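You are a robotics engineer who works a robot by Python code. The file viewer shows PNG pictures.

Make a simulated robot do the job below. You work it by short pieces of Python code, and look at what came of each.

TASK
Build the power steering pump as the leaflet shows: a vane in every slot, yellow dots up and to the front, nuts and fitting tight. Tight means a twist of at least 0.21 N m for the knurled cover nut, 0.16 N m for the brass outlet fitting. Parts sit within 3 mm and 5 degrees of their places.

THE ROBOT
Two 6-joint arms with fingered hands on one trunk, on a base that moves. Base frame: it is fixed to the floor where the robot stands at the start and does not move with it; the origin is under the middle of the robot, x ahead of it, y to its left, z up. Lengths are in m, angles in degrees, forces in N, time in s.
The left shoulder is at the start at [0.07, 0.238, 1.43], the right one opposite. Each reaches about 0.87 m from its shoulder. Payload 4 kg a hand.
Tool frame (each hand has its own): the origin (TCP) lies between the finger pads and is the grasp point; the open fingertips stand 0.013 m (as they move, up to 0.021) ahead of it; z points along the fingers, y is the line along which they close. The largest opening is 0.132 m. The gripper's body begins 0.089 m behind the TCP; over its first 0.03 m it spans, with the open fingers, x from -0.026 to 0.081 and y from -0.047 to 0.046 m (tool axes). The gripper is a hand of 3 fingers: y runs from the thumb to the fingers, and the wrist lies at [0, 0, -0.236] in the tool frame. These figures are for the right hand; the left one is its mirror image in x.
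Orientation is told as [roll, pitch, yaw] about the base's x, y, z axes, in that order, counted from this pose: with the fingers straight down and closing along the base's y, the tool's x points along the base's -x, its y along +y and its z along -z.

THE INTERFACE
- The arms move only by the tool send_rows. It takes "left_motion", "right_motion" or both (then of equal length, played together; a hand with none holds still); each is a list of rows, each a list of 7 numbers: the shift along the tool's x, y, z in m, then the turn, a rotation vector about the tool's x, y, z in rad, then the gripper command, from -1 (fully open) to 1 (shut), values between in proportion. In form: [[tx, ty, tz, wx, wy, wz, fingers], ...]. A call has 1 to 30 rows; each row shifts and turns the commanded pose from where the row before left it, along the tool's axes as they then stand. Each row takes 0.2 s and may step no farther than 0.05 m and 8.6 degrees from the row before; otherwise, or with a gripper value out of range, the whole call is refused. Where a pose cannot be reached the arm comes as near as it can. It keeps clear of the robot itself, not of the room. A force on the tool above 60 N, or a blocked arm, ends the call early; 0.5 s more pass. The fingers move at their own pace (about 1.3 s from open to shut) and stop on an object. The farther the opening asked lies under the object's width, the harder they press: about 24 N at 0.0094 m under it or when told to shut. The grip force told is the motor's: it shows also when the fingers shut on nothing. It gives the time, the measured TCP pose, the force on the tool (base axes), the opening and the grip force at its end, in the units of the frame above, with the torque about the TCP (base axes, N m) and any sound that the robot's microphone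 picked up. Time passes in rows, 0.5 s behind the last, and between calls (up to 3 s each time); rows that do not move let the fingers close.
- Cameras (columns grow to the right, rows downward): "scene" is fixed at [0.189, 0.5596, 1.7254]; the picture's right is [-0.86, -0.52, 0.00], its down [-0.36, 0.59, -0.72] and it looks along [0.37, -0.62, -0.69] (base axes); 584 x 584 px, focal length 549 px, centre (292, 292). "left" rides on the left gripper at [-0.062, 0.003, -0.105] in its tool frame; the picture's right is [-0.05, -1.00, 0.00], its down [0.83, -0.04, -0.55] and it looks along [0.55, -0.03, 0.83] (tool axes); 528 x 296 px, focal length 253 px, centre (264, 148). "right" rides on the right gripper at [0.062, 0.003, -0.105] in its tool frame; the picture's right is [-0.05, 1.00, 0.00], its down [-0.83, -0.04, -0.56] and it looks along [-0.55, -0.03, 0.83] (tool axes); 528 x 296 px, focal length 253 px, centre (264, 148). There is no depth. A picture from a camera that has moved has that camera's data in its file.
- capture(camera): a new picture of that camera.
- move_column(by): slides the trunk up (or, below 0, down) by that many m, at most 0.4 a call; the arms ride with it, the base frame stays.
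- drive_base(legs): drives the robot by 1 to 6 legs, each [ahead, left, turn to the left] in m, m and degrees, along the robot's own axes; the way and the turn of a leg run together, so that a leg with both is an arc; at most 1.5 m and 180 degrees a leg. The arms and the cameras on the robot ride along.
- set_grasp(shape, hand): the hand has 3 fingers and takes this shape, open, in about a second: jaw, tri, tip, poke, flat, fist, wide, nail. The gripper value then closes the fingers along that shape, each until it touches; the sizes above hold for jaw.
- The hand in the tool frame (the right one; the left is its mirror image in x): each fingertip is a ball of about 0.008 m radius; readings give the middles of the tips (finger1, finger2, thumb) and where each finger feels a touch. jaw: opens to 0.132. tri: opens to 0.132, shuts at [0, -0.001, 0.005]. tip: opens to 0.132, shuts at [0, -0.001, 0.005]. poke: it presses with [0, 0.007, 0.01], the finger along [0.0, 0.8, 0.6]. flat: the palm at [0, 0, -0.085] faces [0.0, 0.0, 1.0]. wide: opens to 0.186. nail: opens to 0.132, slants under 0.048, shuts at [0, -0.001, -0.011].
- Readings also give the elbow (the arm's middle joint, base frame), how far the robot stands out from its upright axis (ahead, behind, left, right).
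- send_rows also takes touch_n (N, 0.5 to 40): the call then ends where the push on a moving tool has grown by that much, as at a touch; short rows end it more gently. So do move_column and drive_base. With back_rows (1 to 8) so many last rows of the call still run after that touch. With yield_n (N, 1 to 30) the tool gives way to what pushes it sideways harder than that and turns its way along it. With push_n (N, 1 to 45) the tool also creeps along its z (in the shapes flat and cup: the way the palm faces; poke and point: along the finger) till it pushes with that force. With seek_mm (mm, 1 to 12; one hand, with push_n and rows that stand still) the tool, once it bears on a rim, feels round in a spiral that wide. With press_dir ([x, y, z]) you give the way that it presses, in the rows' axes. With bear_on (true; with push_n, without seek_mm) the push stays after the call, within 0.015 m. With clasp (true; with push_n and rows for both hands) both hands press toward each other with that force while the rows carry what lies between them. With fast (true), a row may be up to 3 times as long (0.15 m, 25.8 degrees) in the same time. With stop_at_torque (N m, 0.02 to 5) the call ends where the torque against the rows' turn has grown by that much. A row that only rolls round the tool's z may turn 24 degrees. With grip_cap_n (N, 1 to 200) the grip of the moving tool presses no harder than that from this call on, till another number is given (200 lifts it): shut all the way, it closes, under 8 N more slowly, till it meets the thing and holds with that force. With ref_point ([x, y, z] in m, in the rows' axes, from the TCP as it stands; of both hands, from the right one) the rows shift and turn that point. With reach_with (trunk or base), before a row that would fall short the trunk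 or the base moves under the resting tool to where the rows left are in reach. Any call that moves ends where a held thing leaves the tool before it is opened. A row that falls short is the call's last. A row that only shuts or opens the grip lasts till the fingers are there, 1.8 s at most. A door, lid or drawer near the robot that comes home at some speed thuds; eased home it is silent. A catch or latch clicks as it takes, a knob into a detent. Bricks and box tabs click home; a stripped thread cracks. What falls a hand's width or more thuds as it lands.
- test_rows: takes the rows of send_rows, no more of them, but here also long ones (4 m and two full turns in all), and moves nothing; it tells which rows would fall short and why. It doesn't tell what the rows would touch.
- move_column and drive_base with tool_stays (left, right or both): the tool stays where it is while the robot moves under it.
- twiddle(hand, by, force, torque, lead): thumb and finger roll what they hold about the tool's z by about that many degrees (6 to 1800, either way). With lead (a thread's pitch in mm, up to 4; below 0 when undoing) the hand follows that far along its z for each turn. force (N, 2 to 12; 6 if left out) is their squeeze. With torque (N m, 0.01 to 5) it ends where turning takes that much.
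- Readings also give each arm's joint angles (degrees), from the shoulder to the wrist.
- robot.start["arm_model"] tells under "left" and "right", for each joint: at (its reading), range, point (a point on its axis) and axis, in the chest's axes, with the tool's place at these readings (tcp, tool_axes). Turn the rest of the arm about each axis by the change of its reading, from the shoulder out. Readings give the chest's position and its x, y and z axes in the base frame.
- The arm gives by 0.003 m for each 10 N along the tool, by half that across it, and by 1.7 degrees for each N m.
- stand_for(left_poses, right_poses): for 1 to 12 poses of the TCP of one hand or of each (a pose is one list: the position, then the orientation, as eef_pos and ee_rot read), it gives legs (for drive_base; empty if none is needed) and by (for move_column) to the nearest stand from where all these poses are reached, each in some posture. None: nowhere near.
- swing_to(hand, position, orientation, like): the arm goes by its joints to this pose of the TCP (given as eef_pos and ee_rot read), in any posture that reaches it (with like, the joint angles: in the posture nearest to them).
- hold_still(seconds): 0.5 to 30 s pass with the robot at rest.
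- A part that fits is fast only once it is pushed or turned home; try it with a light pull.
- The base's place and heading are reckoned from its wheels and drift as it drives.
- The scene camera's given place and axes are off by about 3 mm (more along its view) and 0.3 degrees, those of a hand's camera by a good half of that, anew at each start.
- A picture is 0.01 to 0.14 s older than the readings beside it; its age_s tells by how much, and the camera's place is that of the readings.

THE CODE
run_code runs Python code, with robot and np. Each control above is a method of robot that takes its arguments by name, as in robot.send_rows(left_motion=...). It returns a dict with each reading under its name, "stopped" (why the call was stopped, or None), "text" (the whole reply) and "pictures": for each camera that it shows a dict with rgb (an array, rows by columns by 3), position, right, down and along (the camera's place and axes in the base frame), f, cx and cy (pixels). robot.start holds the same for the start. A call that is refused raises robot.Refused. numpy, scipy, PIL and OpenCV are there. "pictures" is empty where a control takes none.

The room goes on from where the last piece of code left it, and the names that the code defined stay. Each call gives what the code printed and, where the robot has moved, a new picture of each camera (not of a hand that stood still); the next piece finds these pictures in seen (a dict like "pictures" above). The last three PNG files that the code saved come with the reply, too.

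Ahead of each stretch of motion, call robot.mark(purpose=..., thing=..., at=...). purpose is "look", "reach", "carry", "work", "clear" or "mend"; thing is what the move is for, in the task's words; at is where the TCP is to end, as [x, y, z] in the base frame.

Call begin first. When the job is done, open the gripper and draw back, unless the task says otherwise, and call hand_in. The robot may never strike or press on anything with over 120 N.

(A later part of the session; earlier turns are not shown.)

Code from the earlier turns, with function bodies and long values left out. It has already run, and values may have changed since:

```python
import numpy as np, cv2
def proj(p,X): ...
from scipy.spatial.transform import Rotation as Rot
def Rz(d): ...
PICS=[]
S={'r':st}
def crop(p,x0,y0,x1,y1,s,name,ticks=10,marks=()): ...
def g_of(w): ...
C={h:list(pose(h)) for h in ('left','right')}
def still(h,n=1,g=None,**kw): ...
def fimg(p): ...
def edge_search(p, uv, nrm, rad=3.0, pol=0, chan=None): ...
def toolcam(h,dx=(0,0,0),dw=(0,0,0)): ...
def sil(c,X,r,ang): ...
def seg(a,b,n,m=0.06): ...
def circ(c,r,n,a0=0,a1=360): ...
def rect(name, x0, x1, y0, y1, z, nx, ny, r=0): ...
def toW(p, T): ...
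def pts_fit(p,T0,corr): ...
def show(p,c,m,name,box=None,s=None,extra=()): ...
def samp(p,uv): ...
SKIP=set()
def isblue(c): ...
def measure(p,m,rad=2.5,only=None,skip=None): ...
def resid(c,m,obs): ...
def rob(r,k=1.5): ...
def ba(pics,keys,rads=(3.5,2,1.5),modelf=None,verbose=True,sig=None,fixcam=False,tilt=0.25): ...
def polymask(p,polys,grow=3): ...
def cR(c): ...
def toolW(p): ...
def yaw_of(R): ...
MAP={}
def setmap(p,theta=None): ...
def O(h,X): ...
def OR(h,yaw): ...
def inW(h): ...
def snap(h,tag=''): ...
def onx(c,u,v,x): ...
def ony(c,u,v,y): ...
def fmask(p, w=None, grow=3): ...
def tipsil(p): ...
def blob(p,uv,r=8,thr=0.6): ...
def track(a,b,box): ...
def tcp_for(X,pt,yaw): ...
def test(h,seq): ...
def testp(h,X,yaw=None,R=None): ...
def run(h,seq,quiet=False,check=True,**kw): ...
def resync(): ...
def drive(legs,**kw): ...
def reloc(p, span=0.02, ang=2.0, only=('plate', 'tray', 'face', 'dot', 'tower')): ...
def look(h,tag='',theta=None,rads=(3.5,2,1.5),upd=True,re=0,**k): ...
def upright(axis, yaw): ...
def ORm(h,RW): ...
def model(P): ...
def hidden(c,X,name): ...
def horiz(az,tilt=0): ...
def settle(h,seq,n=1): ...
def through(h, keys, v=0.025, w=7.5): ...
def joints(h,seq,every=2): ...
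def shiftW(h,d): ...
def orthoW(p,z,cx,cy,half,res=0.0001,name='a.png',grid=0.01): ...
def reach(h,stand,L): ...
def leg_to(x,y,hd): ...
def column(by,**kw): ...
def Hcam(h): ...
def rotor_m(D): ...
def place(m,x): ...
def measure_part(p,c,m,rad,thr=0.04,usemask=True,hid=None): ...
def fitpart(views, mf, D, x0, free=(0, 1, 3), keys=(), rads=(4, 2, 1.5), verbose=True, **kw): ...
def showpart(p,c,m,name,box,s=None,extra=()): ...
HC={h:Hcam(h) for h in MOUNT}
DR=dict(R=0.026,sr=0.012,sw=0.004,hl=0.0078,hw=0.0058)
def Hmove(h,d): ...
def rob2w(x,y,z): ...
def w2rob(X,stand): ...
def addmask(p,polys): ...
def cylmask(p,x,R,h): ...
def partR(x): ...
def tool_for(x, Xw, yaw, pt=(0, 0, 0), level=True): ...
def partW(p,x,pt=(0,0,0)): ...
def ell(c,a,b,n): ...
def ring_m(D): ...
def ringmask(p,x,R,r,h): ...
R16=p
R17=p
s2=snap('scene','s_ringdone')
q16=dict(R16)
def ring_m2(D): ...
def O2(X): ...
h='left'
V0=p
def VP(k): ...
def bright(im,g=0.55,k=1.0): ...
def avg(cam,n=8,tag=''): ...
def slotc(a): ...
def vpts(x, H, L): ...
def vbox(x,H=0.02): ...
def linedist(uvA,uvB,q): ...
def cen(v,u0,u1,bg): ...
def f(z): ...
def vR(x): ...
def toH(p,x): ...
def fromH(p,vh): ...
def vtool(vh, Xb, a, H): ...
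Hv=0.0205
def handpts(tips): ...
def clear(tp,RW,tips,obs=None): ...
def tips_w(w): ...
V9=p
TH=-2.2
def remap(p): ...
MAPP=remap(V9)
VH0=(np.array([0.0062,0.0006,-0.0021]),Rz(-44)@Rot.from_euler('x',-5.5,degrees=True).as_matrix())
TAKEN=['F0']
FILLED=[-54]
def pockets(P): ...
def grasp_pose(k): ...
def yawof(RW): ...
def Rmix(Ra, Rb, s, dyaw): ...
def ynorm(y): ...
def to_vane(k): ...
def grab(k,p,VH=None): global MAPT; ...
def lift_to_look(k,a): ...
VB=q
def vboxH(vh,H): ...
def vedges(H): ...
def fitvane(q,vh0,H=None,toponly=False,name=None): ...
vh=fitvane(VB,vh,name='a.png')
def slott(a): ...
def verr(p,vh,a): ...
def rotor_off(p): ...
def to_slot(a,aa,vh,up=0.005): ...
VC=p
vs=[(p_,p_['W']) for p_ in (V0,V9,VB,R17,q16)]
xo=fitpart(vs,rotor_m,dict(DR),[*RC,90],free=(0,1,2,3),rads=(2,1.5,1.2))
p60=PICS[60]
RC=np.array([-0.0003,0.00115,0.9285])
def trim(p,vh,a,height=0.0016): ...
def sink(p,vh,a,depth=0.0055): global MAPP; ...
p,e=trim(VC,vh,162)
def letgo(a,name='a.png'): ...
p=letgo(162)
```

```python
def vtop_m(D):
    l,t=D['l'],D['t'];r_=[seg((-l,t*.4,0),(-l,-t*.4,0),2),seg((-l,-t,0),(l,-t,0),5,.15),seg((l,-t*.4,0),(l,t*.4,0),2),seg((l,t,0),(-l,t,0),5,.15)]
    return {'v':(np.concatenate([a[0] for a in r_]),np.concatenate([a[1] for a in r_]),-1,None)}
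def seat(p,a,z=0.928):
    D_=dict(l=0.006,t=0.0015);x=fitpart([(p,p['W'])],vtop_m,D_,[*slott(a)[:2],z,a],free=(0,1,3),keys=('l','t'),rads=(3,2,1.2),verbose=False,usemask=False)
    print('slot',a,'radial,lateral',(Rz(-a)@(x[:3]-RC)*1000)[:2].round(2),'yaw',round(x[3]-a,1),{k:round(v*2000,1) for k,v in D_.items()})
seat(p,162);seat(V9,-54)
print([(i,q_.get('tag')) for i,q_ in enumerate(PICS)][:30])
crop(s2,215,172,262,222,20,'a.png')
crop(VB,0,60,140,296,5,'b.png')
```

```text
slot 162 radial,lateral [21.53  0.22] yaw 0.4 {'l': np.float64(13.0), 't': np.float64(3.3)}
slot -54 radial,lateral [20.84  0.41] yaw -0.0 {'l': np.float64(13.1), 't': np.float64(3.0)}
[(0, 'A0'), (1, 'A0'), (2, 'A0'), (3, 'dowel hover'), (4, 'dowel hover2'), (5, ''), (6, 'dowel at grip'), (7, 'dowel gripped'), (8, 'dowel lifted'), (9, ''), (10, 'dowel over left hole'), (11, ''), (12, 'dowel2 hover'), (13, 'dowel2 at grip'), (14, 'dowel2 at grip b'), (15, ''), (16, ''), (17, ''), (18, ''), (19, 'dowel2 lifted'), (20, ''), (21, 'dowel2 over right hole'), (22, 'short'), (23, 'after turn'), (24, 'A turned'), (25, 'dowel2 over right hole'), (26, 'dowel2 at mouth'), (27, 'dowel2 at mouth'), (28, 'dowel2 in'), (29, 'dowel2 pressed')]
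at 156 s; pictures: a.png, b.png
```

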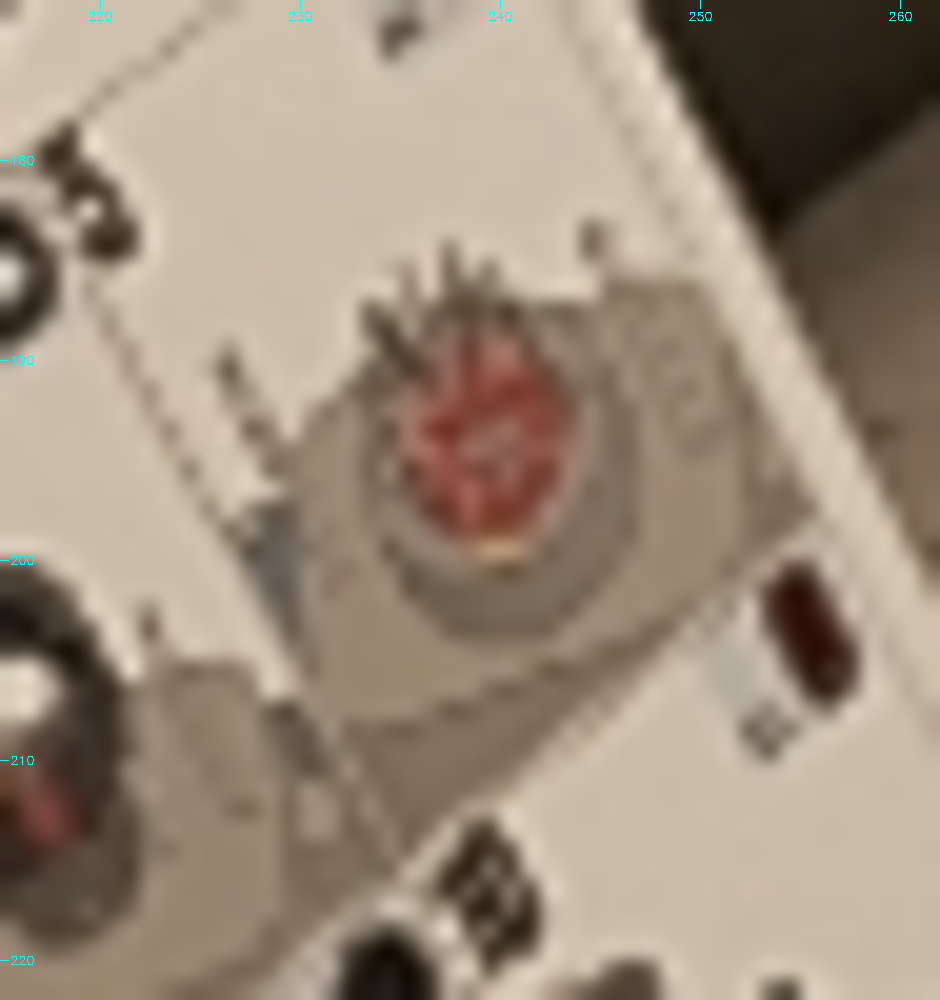

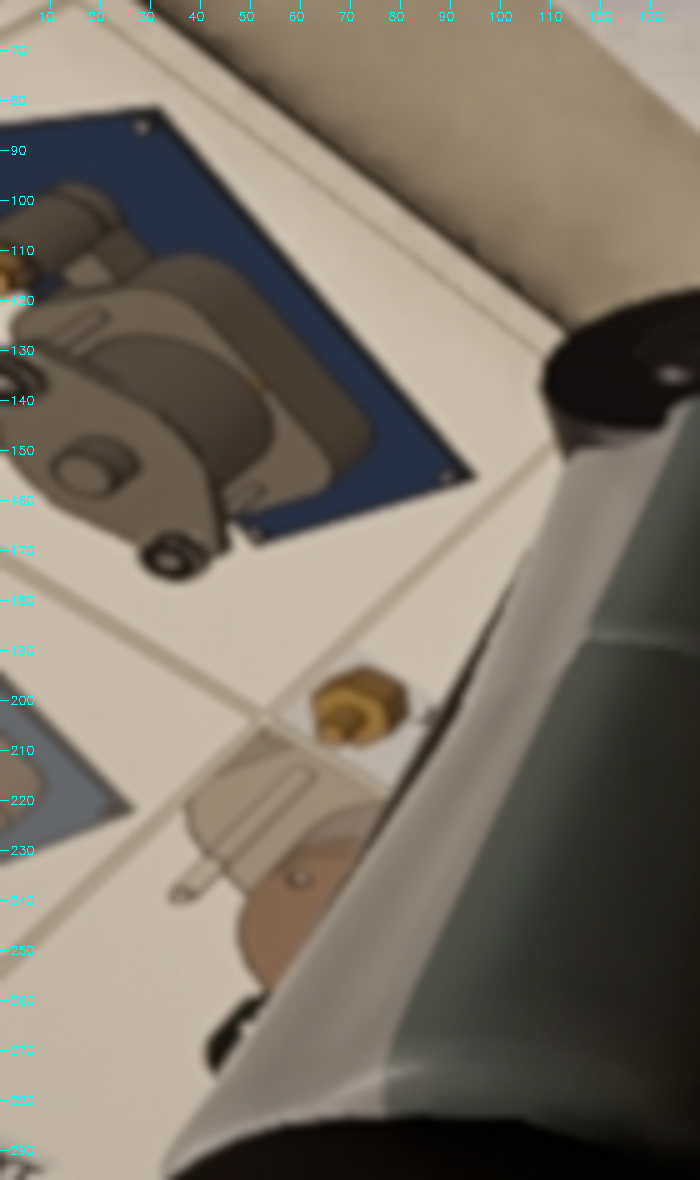

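```python
def slott(a): 
    X=slotc(a);r_=np.linalg.norm((X-RC)[:2]);return RC+Rz(a)@[min(r_,0.0199),0,0]
def fetch(k,a,mid=True):
    p=to_vane(k);pa,pb=grab(k,p);t=S['r'].get('left_touch')
    assert t and t[0] is not None and t[2] is not None,'no pinch'
    vh=toH(pb,np.r_[VP(k),180,0,0]);print('pick',(vh[0]*1000).round(2),((vh[0]+vh[1]@[0,0,-Hv])*1000).round(2))
    if mid:
        q=lift_to_look(k,a);vh=fitvane(q,vh,name='a.png')
    return vh
vh=fetch('F2',-162)
```

```text
rows 12 least clearance 21.3
t 158.9 left [0.5609 0.1821 0.9099] [4.1, -4.1, -138.2] F [0.2, 0.3, 0.2] T [0.02, 0.0, -0.02] w 0.0097 g 0.1 stop: None
   meas-cmd mm [-2.1  0.5  2.6] deg [-0.29  0.12  0.14] q [7.6, 40.0, 0.0, 61.9, 46.6, -77.9, -66.4]
hover F2 n 51 med px 0.08 pos [ -68.47  264.75 1018.14] d [-2.3  0.9  1.5] rot [ 0.06 -0.19  0.01] sd [0.48 0.32 0.16]
tool err [-1.93  1.07  1.71] [ 0.2257 -0.1061  0.1401]
at F2 n 54 med px 0.13 pos [-66.59 262.04 996.69] d [-0.1 -1.5 -1.2] rot [ 0.15 -0.19 -0.01] sd [0.35 0.21 0.13]
tool err [ 0.25 -1.23 -0.51]
t 161.1 left [0.5632 0.1804 0.8891] [4.0, -3.8, -138.2] F [-0.1, 0.0, 0.5] T [0.01, 0.01, 0.0] w 0.0 g 4.3 stop: None
   meas-cmd mm [-1.5 -1.3  1.5] deg [-0.02 -0.04  0.13] q [10.3, 37.4, 0.0, 56.0, 44.0, -75.2, -69.3]
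[[-0.0115, 0.006, 0.0052], [0.0125, 0.0038, 0.0041], [-0.0004, -0.0068, 0.0043]] [[-0.0067, 0.0008, 0.0051], None, [-0.0019, -0.0011, 0.0038]]
held F2 n 40 med px 0.09 pos [-66.28 263.1  996.66] d [ 0.5 -1.4 -1.7] rot [ 0.01 -0.08  0.01] sd [0.43 0.25 0.13]
tool err [ 0.35 -0.16 -0.61]
pick [ 6.38  0.27 -1.47] [  5.05  -1.18 -21.87]
t 163.9 left [ 0.549  -0.0088  1.0048] [3.9, -3.8, -138.2] F [-0.4, -1.3, -0.1] T [0.01, -0.01, -0.01] w 0.0 g 3.8 stop: None
   meas-cmd mm [ 0.4 -1.6  1.1] deg [0.06 0.03 0.13] q [-2.2, 28.9, 0.0, 105.9, 35.1, -100.8, -38.2]
[[-0.0114, 0.0063, 0.0053], [0.0119, 0.0036, 0.0049], [-0.0005, -0.0058, 0.0035]] [[-0.0065, 0.0019, 0.0047], None, [-0.0014, -0.0009, 0.0048]]
vane in hand [ 5.99  0.51 -1.47] [ -6.   -1.7 -44.2] bottom [  4.93  -1.44 -21.85] edges 20 / 20 rms px 0.33
at 164 s; pictures: scene, left, a.png
```

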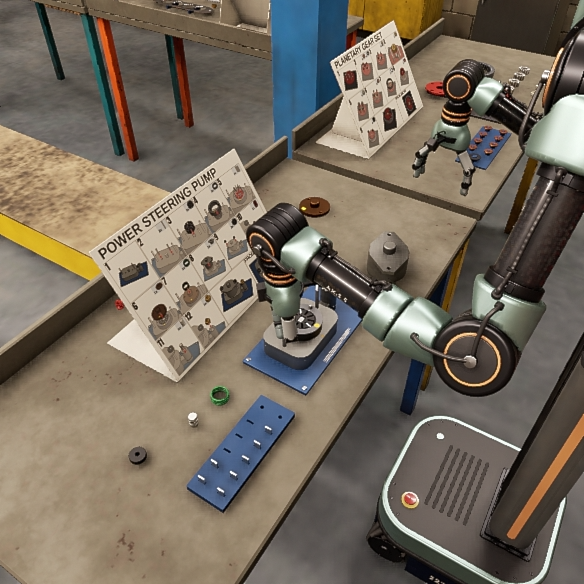

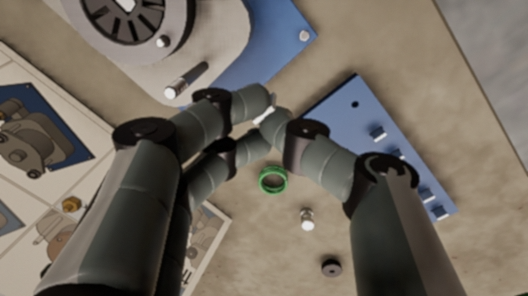

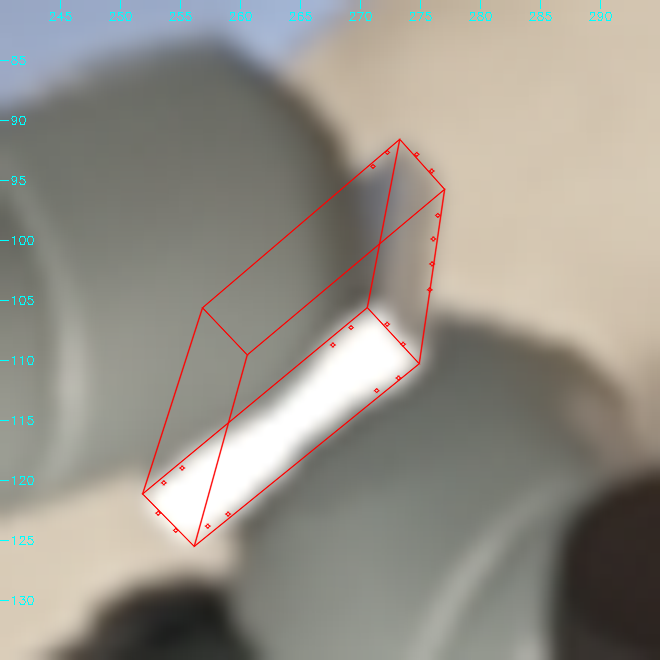

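```python
def put(a,aa,vh,p=None):
    global LASTQ
    if p is None: p=to_slot(a,aa,vh,up=0.0055)
    p,e=trim(p,vh,a)
    if abs(e[1])>0.9 or abs(e[0])>1.5:
        p,e=trim(p,vh,a,min(e[2]*1e-3,0.0014))
    assert abs(e[1])<0.9 and abs(e[0])<1.5 and e[2]>0
    q=sink(p,vh,a);LASTQ=(p,q);mv=track(p,q,(258,107,273,119))
    crop(bright(q['rgb'],0.7,1.2),240,80,295,135,10,'b.png',ticks=5,marks=[proj(HC['left'],e) for e in vboxH(vh,Hv)[:1]])
    e=verr(q,vh,a)
    if np.abs(mv).max()<0.6 and e[2]<-3.5 and not S['r']['stopped']:
        p=letgo(a,'c.png');seat(p,a);return True
    print('NOT RELEASED');return False
put(-162,-162,vh)
```

```text
rows 9 least clearance 12.2
[[-0.0114, 0.0063, 0.0053], [0.0119, 0.0036, 0.0049], [-0.0005, -0.0058, 0.0035]] [[-0.0074, 0.0021, 0.0043], None, [-0.0017, -0.001, 0.005]] None
over -162 n 74 med px 0.18 pos [ -50.05  -43.02 1063.47] d [-2.3  0.7 -0.7] rot [ 0.3  -0.05 -0.19] sd [0.11 0.13 0.08]
   bottom radial,lateral,height [ 1.64 -1.91  5.02] yaw 0.02 tilt [-0.41 -0.08]
   rotor seen at [-0.91  1.6 ] ring [0.04 0.48]
   bottom radial,lateral,height [ 1.64 -1.91  5.02] yaw 0.02 tilt [-0.41 -0.08]
mouth -162 n 67 med px 0.15 pos [ -47.94  -45.28 1060.59] d [-2.1 -0.4 -0.2] rot [ 0.32 -0.12 -0.14] sd [0.11 0.13 0.09]
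   bottom radial,lateral,height [-0.02  1.09  2.2 ] yaw -0.02 tilt [-0.33  0.06]
   bottom radial,lateral,height [-0.02  1.09  2.2 ] yaw -0.02 tilt [-0.33  0.06]
mouth -162 n 67 med px 0.14 pos [ -48.77  -44.17 1059.65] d [-2.6 -0.3 -0.3] rot [ 0.31 -0.08 -0.13] sd [0.1  0.12 0.08]
   bottom radial,lateral,height [ 0.52 -0.25  1.24] yaw -0.0 tilt [-0.34  0.03]
   bottom radial,lateral,height [ 0.52 -0.25  1.24] yaw -0.0 tilt [-0.34  0.03]
[[-0.0114, 0.0063, 0.0053], [0.0119, 0.0036, 0.0049], [-0.0005, -0.0058, 0.0035]] [[-0.0078, 0.0008, 0.0046], None, [-0.0024, -0.0007, 0.0049]] [0.2, -0.1, -0.6] None
in -162 n 66 med px 0.14 pos [ -47.75  -43.93 1053.27] d [-2.2  0.1  0. ] rot [ 0.19 -0.18 -0.17] sd [0.1  0.13 0.08]
   bottom radial,lateral,height [-0.52  0.04 -5.18] yaw -0.05 tilt [-0.27  0.02]
   top face moved px [-0.02  0.01]
   bottom radial,lateral,height [-0.52  0.04 -5.18] yaw -0.05 tilt [-0.27  0.02]
sound: [] None
after -162 n 86 med px 0.13 pos [ -47.    -43.97 1092.41] d [-1.3 -0.  -0.8] rot [ 0.34 -0.05 -0.01] sd [0.12 0.16 0.11]
slot -162 radial,lateral [20.37  0.09] yaw 0.7 {'l': np.float64(13.2), 't': np.float64(3.2)}
at 171 s; pictures: scene, left, b.png, c.png
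```

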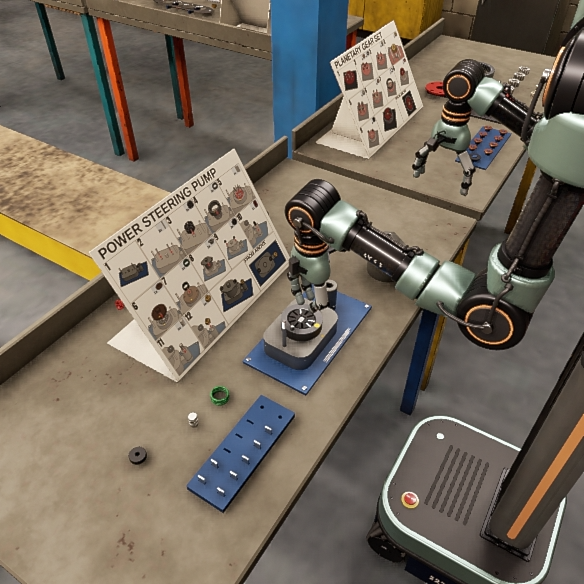

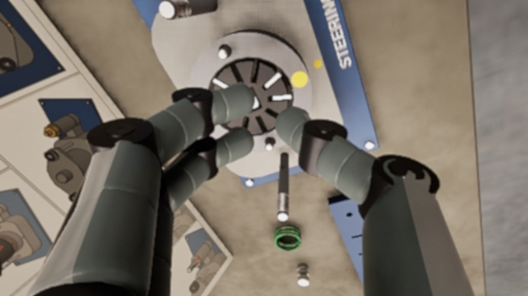

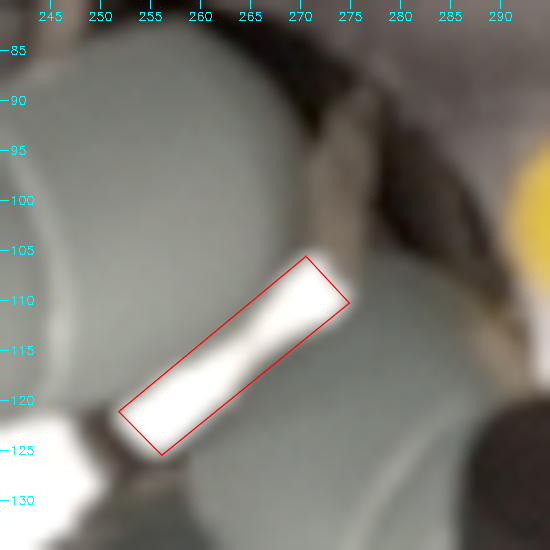

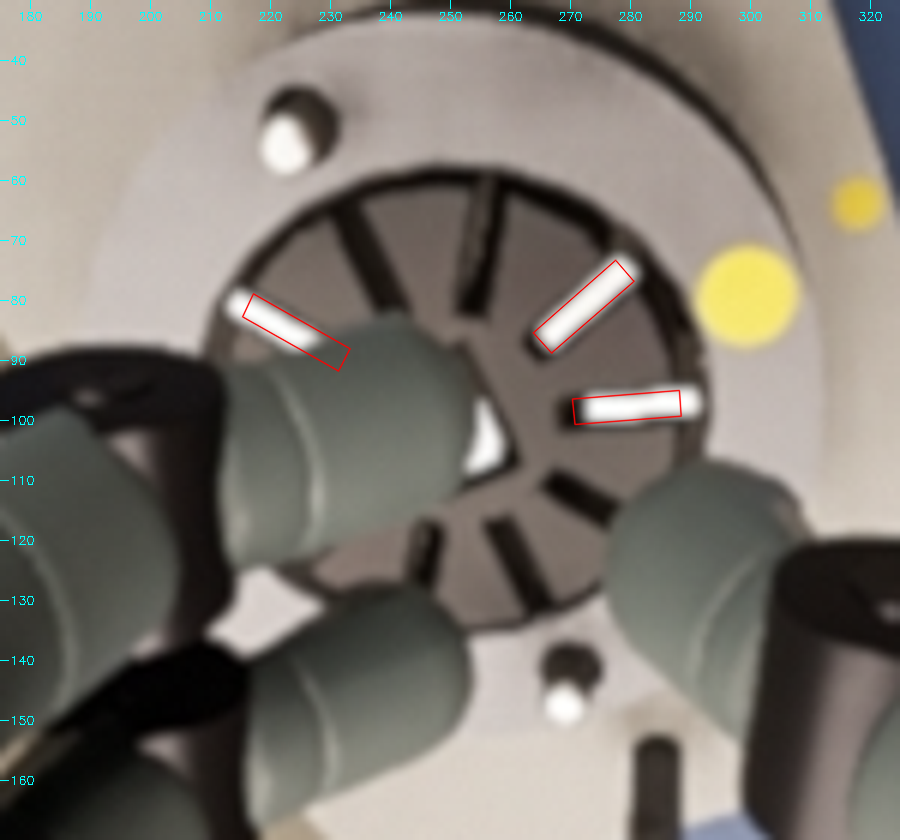

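```python
def carry_direct(k,a,aa,vh,up=0.0055):
    TAKEN.append(k)
    c0=C[h][0].copy();Ra=C[h][1];cur=Rz(-TH)@(c0-MAP[h][1]);MAP[h]=MAPP
    tp,RW=vtool(vh,slott(a)+[0,0,up],aa,Hv);Rb=ORm(h,RW);dy=ynorm(yawof(Rb))-ynorm(yawof(Ra))
    robot.mark(purpose='carry',thing='vane',at=[float(v) for v in O(h,tp-[0,0,0.011])])
    seq=[(c0+[0,0,z],Ra,1.0) for z in (0.003,0.009)]
    st=C[h];C[h]=[c0+[0,0,0.009],Ra]
    keys=[(c0+[0,-0.003,0.035],Ra),(O(h,[-0.035,0.10,1.005]),Rmix(Ra,Rb,0.6,dy)),(O(h,np.r_[tp[0]-0.01,tp[1]+0.02,1.0]),Rmix(Ra,Rb,0.97,dy)),(O(h,tp+[0,0,0.022]),Rb),(O(h,tp),Rb)]
    seq=settle(h,seq+through(h,keys,v=0.027,w=8),1);C[h]=st;tips=S['r']['left_fingertips']
    cl=min(min(clear(Rz(-TH)@(s[0]-MAPP[1]),Rz(-TH)@s[1],tips).values()) for s in seq[6:]);print('rows',len(seq),'least clearance',cl);assert cl>3
    r=run(h,seq,quiet=True);print(r['left_fingertips'],r.get('left_touch'),r['stopped'])
    p=look(h,'over %d'%a,upd=False);return p
def nominal(vh):
    R=Rz(Rot.from_matrix(vh[1]).as_euler('xyz',degrees=True)[2])@Rot.from_euler('xy',[-5.5,-1.0],degrees=True).as_matrix();return (vh[0],R)
vh=fetch('F3',-126,mid=False)
p=carry_direct('F3',-126,-126,vh);vh=fitvane(p,nominal(vh),toponly=True,name='a.png');verr(p,vh,-126);PH=p
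```

```text
rows 13 least clearance 20.5
t 174.4 left [0.5661 0.2134 0.909 ] [4.0, -3.8, -138.2] F [0.3, -0.3, 0.1] T [0.02, 0.01, 0.0] w 0.0103 g 0.1 stop: None
   meas-cmd mm [ 0.5 -2.5  1.8] deg [-0.02 -0.04  0.13] q [12.8, 40.7, 0.0, 52.5, 46.6, -76.3, -72.9]
hover F3 n 50 med px 0.17 pos [ -65.62  296.18 1016.49] d [ 0.9 -1.1  0.2] rot [-0.03 -0.09 -0.11] sd [0.52 0.37 0.16]
tool err [ 1.09 -1.23  0.2 ] [0.1201 0.0596 0.0127]
at F3 n 47 med px 0.13 pos [-67.74 298.39 997.96] d [-1.2  1.   0.1] rot [ 0.01 -0.19 -0.05] sd [0.39 0.3  0.13]
tool err [-0.82  1.02  0.76]
t 176.7 left [0.5639 0.2154 0.8901] [4.0, -3.8, -138.2] F [-0.4, 0.4, 0.5] T [0.02, -0.01, 0.03] w 0.0 g 4.5 stop: None
   meas-cmd mm [-1.5 -0.7  2.4] deg [-0.02 -0.04  0.13] q [15.4, 38.9, 0.0, 46.3, 45.0, -73.4, -76.1]
[[-0.0122, 0.0069, 0.0063], [0.0119, 0.0045, 0.0054], [-0.0002, -0.0068, 0.0052]] [[-0.0064, 0.0028, 0.0049], None, [-0.0042, -0.0007, 0.005]]
held F3 n 38 med px 0.15 pos [-66.79 297.87 997.51] d [-1.1  1.6  0.4] rot [-0.01 -0.08 -0.1 ] sd [0.45 0.31 0.13]
tool err [-0.1   0.5   0.23]
pick [ 6.46  1.   -2.37] [  5.12  -0.44 -22.77]
rows 20 least clearance 10.1
[[-0.0124, 0.007, 0.0048], [0.0119, 0.0045, 0.0054], [0.0002, -0.0052, 0.0041]] [[-0.0068, 0.003, 0.0049], None, [-0.002, 0.0002, 0.0039]] None
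over -126 n 126 med px 0.13 pos [ -10.7   -61.68 1065.41] d [ 1.1 -0.5 -0.2] rot [ 0.15  0.28 -0.01] sd [0.12 0.07 0.1 ]
vane in hand [ 6.04  1.58 -2.37] [ -5.5  -0.8 -43.2] bottom [  4.91  -0.06 -22.77] edges 11 / 12 rms px 0.52
   bottom radial,lateral,height [-0.72  0.63  5.45] yaw 0.79 tilt [-0.22 -0.57]
at 181 s; pictures: scene, left, a.png
```

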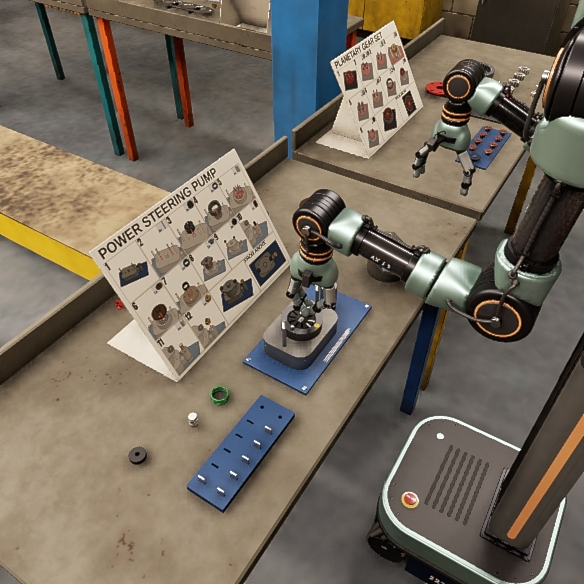

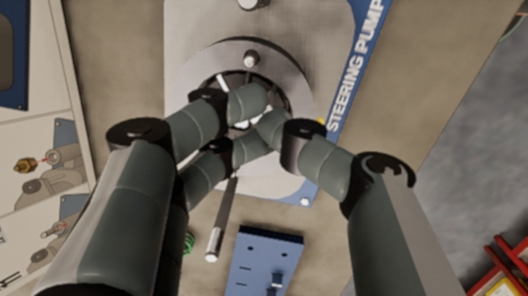

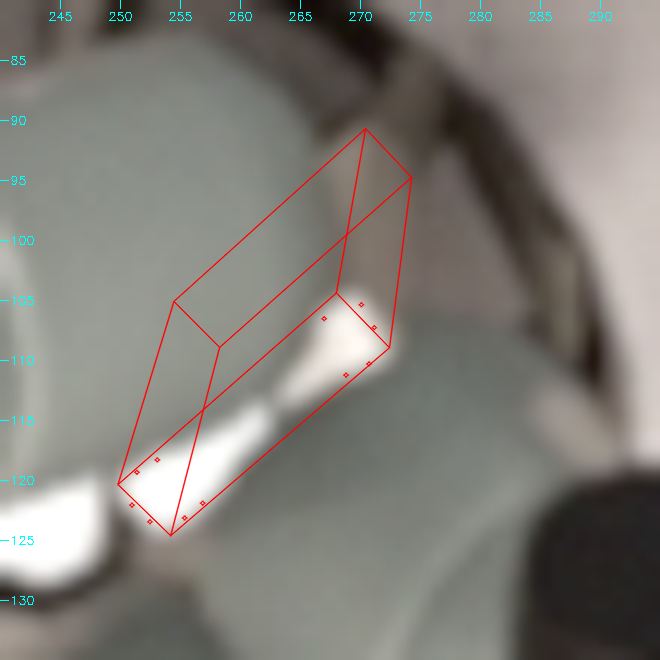

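```python
put(-126,-126,vh,PH)
```

```text
bottom radial,lateral,height [-0.72  0.63  5.45] yaw 0.79 tilt [-0.22 -0.57]
mouth -126 n 123 med px 0.12 pos [ -11.63  -61.95 1061.07] d [ 1.2 -0.5 -0.7] rot [ 0.15  0.24 -0.05] sd [0.12 0.06 0.09]
   bottom radial,lateral,height [-0.04  0.17  1.1 ] yaw 0.75 tilt [-0.18 -0.54]
   bottom radial,lateral,height [-0.04  0.17  1.1 ] yaw 0.75 tilt [-0.18 -0.54]
[[-0.0124, 0.007, 0.0048], [0.0119, 0.0045, 0.0054], [0.0002, -0.0052, 0.0041]] [[-0.0068, 0.0037, 0.0046], None, [-0.002, -0.0003, 0.0045]] [-0.1, 0.3, 0.6] None
in -126 n 111 med px 0.10 pos [ -11.35  -61.88 1055.55] d [ 1.5 -0.5  0.4] rot [0.17 0.12 0.07] sd [0.1  0.06 0.09]
   bottom radial,lateral,height [-0.29  0.34 -4.4 ] yaw 0.77 tilt [-0.18 -0.52]
   top face moved px [ 0.16 -0.2 ]
   bottom radial,lateral,height [-0.29  0.34 -4.4 ] yaw 0.77 tilt [-0.18 -0.52]
sound: [] None
after -126 n 178 med px 0.14 pos [ -12.4   -60.24 1095.65] d [0.4 1.1 0.5] rot [ 0.13  0.16 -0.12] sd [0.16 0.12 0.11]
slot -126 radial,lateral [18.89 -0.24] yaw 1.7 {'l': np.float64(13.1), 't': np.float64(3.2)}
at 185 s; pictures: scene, left, b.png, c.png
```

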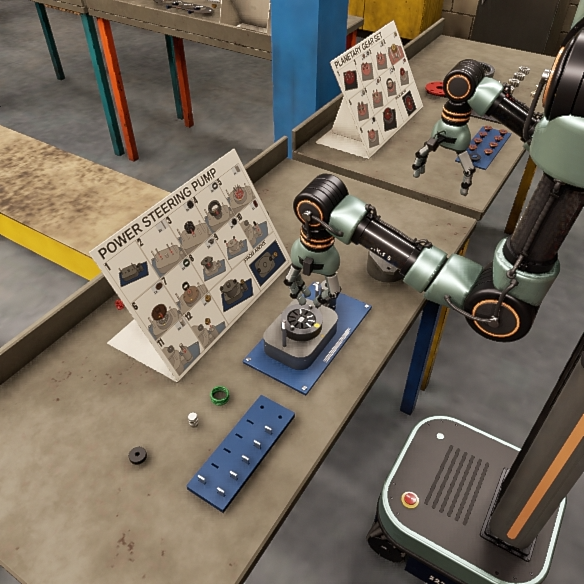

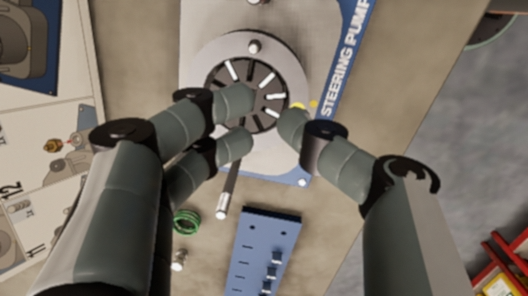

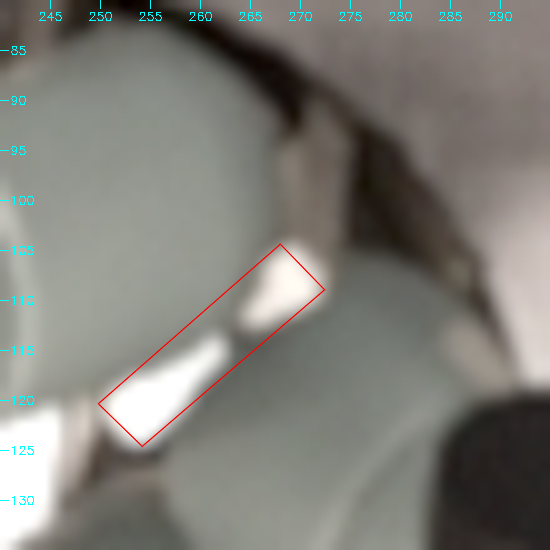

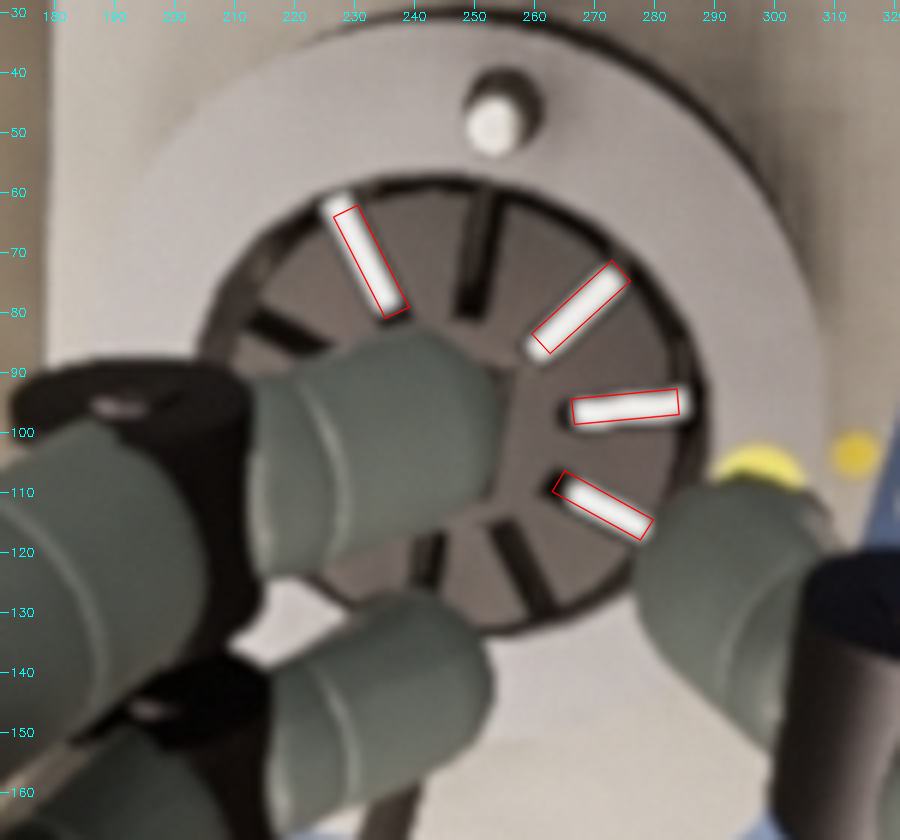

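```python
VH0=(np.array([0.0062,0.0006,-0.0015]),VH0[1])
def slott(a): 
    X=slotc(a);r_=np.linalg.norm((X-RC)[:2]);return RC+Rz(a)@[min(r_,0.0201),0,0]
vh=fetch('F4',18,mid=False)
p=carry_direct('F4',18,198,vh);vh=fitvane(p,nominal(vh),toponly=True,name='a.png');verr(p,vh,18);PH=p
```

```text
rows 14 least clearance 18.6
t 188.8 left [0.5642 0.2496 0.9076] [3.7, -4.0, -138.3] F [-1.0, 0.2, 0.0] T [0.02, 0.02, 0.03] w 0.01 g 0.0 stop: None
   meas-cmd mm [-2.5  0.1  1.7] deg [0.07 0.31 0.01] q [20.3, 41.2, 0.0, 39.1, 45.5, -74.0, -81.2]
hover F4 n 36 med px 0.13 pos [ -66.39  331.31 1014.75] d [-0.5  0.1 -1.2] rot [ 0.12 -0.04  0.12] sd [0.55 0.48 0.17]
tool err [-0.51  0.46 -1.1 ] [-0.3228 -0.0746  0.1606]
at F4 n 36 med px 0.12 pos [-66.45 331.32 998.  ] d [-0.6  0.2  0.6] rot [ 0.16 -0.02  0.17] sd [0.47 0.4  0.14]
tool err [-0.63  0.59  1.17]
t 191.1 left [0.5654 0.2478 0.8883] [3.9, -4.1, -138.2] F [-0.3, 0.5, -0.3] T [0.02, -0.01, -0.02] w 0.0 g 4.0 stop: None
   meas-cmd mm [-2.4 -0.6  1. ] deg [-0.14  0.25  0.13] q [24.8, 39.2, 0.0, 30.5, 43.1, -70.3, -85.0]
[[-0.0126, 0.007, 0.0048], [0.0116, 0.0049, 0.0048], [0.0004, -0.0059, 0.0039]] [[-0.0068, 0.002, 0.0054], None, [-0.0046, -0.0012, 0.0046]]
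held F4 n 30 med px 0.08 pos [-65.55 330.45 997.1 ] d [-0.2 -0.5  0.8] rot [ 0.19 -0.06 -0.04] sd [0.49 0.42 0.14]
tool err [ 0.53 -0.72  0.23]
pick [ 6.07 -0.31 -1.68] [  4.66  -1.66 -22.08]
rows 21 least clearance 11.3
[[-0.0121, 0.0063, 0.0047], [0.0119, 0.0053, 0.0039], [0.0005, -0.0044, 0.0051]] [[-0.0072, 0.0018, 0.0043], None, [-0.0035, -0.001, 0.0045]] None
over 18 n 63 med px 0.08 pos [  -6.43  -31.57 1066.14] d [-0.  -0.2  1. ] rot [ 0.12 -0.04 -0.03] sd [0.21 0.23 0.11]
vane in hand [ 6.14  0.27 -1.68] [ -5.5  -1.1 -45.4] bottom [  5.03  -1.38 -22.08] edges 12 / 12 rms px 0.55
   bottom radial,lateral,height [ 0.13 -0.34  6.63] yaw -1.57 tilt [-0.26 -0.92]
at 196 s; pictures: scene, left, a.png
```

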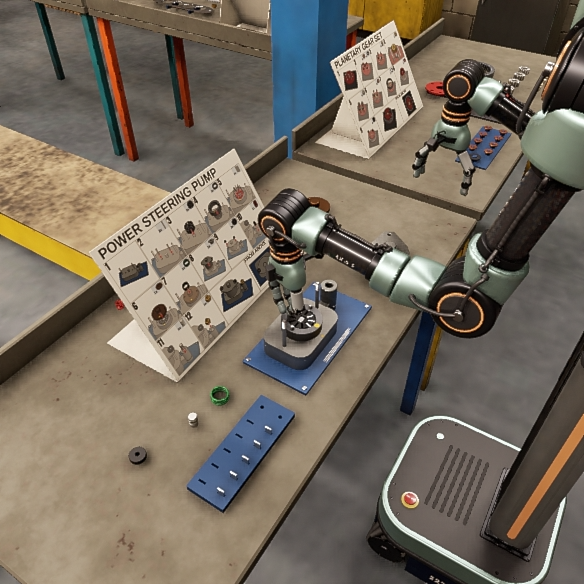

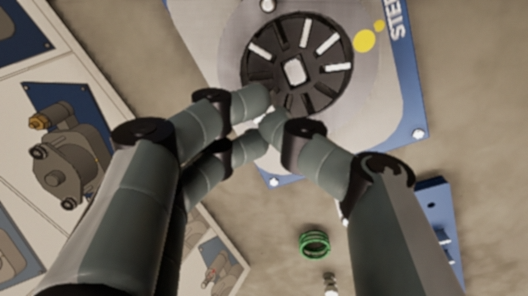

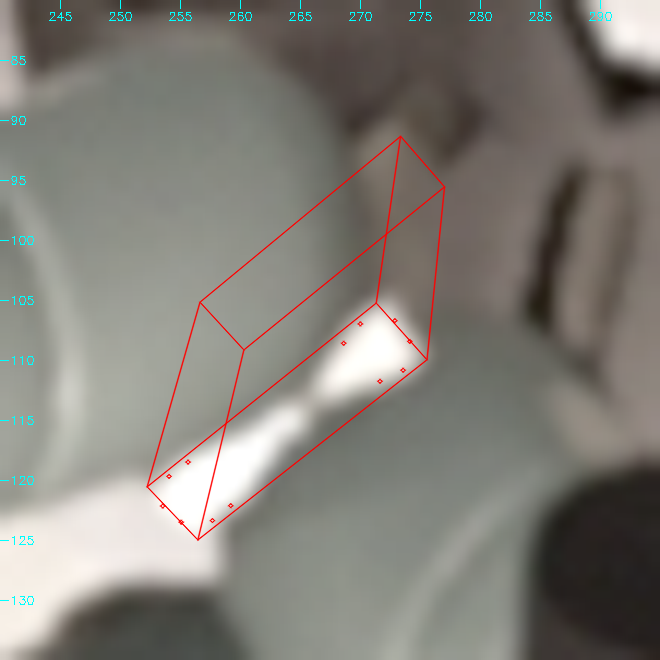

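```python
qa=avg('left',10)
def stretch(im,lo,hi): return np.clip((im-lo)/(hi-lo)*255,0,255)
rotor_off(PH)
sl=place(rotor_m(DR),np.r_[RC,90,0,0])
crop(stretch(qa['rgb'],30,130),255,78,295,118,24,'a.png',ticks=5)
crop(stretch(qa['rgb'],30,130),255,78,295,118,24,'b.png',ticks=5,marks=[proj(HC['left'],e) for e in vboxH(vh,Hv)]+[proj(PH['W'],sl['slot8'][0])])
```

```text
rotor seen at [-0.22  1.37] ring [-0.55  0.23]
at 196 s; pictures: a.png, b.png
```

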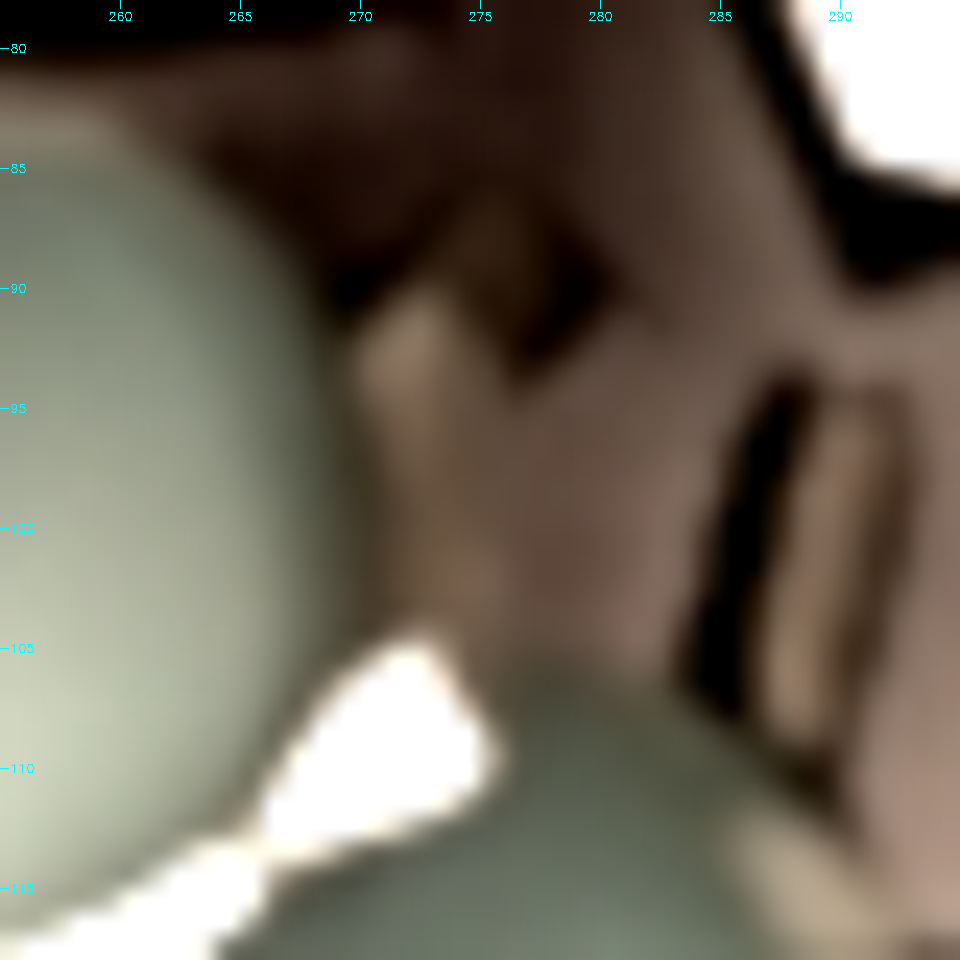

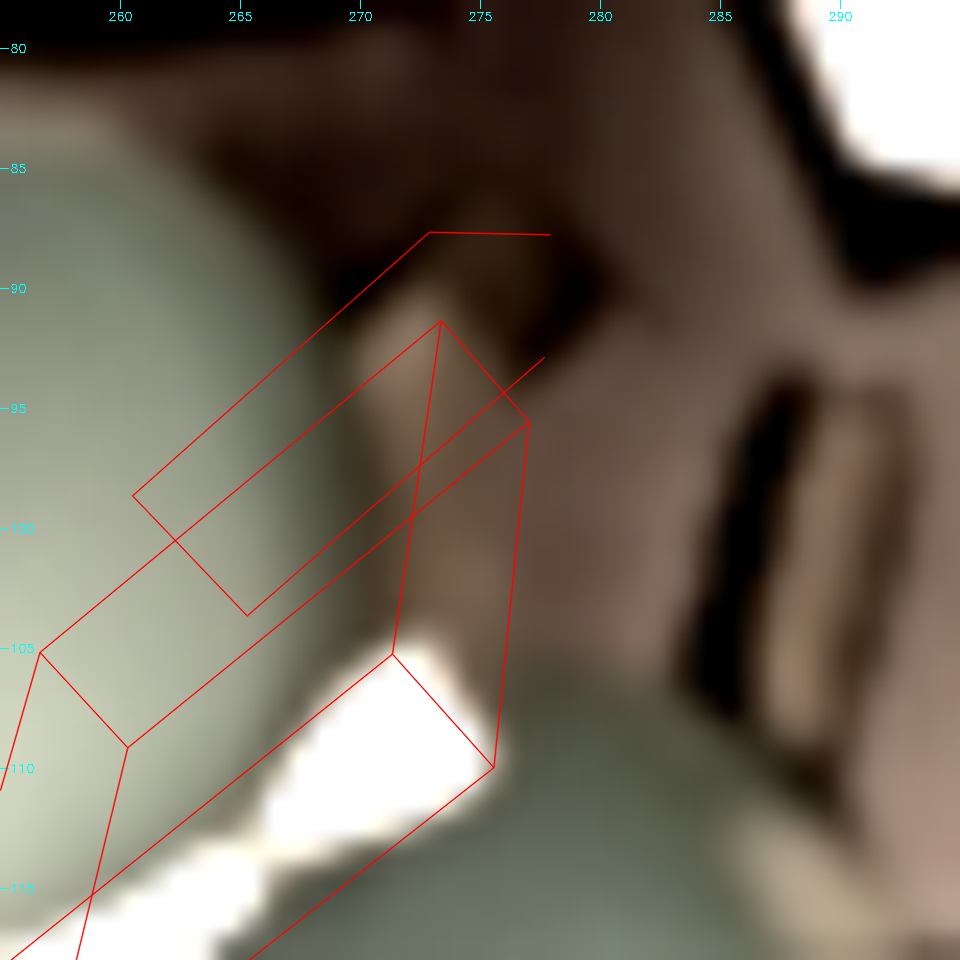

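```python
def trim(p,vh,a,height=0.0016):
    e=verr(p,vh,a)*1e-3;d=Rz(a)@np.array([-e[0],-e[1],height-e[2]]);x=fromH(p,vh);dy=-((x[3]-a+90)%180-90)
    if abs(dy)<0.7: dy=0
    arm=x[:3]-toolW(p)[0];d=d-(Rz(dy)@arm-arm);c1=shiftW(h,d)
    r=run(h,[(c1,Rz(dy)@C[h][1],1.0)]*2,quiet=True)
    p=look(h,'mouth %d'%a,upd=False);return p,verr(p,vh,a)
vh=(vh[0],Rz(-45.4)@Rot.from_euler('xy',[-4.9,-2],degrees=True).as_matrix())
put(18,198,vh,PH)
```

```text
bottom radial,lateral,height [-0.2  -0.53  6.64] yaw -1.69 tilt [ 0.3  -1.81]
mouth 18 n 59 med px 0.12 pos [  -5.31  -31.66 1061.18] d [-0.5 -0.1  1. ] rot [ 0.1  -0.11  0.03] sd [0.21 0.28 0.13]
   bottom radial,lateral,height [-0.34  0.14  1.61] yaw 0.27 tilt [ 0.34 -1.89]
   bottom radial,lateral,height [-0.34  0.14  1.61] yaw 0.27 tilt [ 0.34 -1.89]
[[-0.0121, 0.0063, 0.0047], [0.0119, 0.0053, 0.0039], [0.0005, -0.0044, 0.0051]] [[-0.0072, 0.0024, 0.0053], None, [-0.0044, -0.0016, 0.0043]] [-0.5, 0.8, 0.1] None
in 18 n 57 med px 0.12 pos [  -4.63  -31.48 1054.21] d [-0.1  0.1  1.1] rot [ 0.14 -0.13  0.06] sd [0.2  0.26 0.12]
   bottom radial,lateral,height [ 0.41  0.2  -5.32] yaw 0.3 tilt [ 0.31 -1.86]
   top face moved px [-0.23  0.24]
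   bottom radial,lateral,height [ 0.41  0.2  -5.32] yaw 0.3 tilt [ 0.31 -1.86]
sound: [] None
after 18 n 67 med px 0.08 pos [  -5.02  -31.8  1092.7 ] d [-0.3 -0.3 -0.4] rot [ 0.3  -0.03  0.06] sd [0.27 0.36 0.15]
slot 18 radial,lateral [21.13 -0.05] yaw 2.4 {'l': np.float64(13.1), 't': np.float64(3.2)}
at 200 s; pictures: scene, left, b.png, c.png
```

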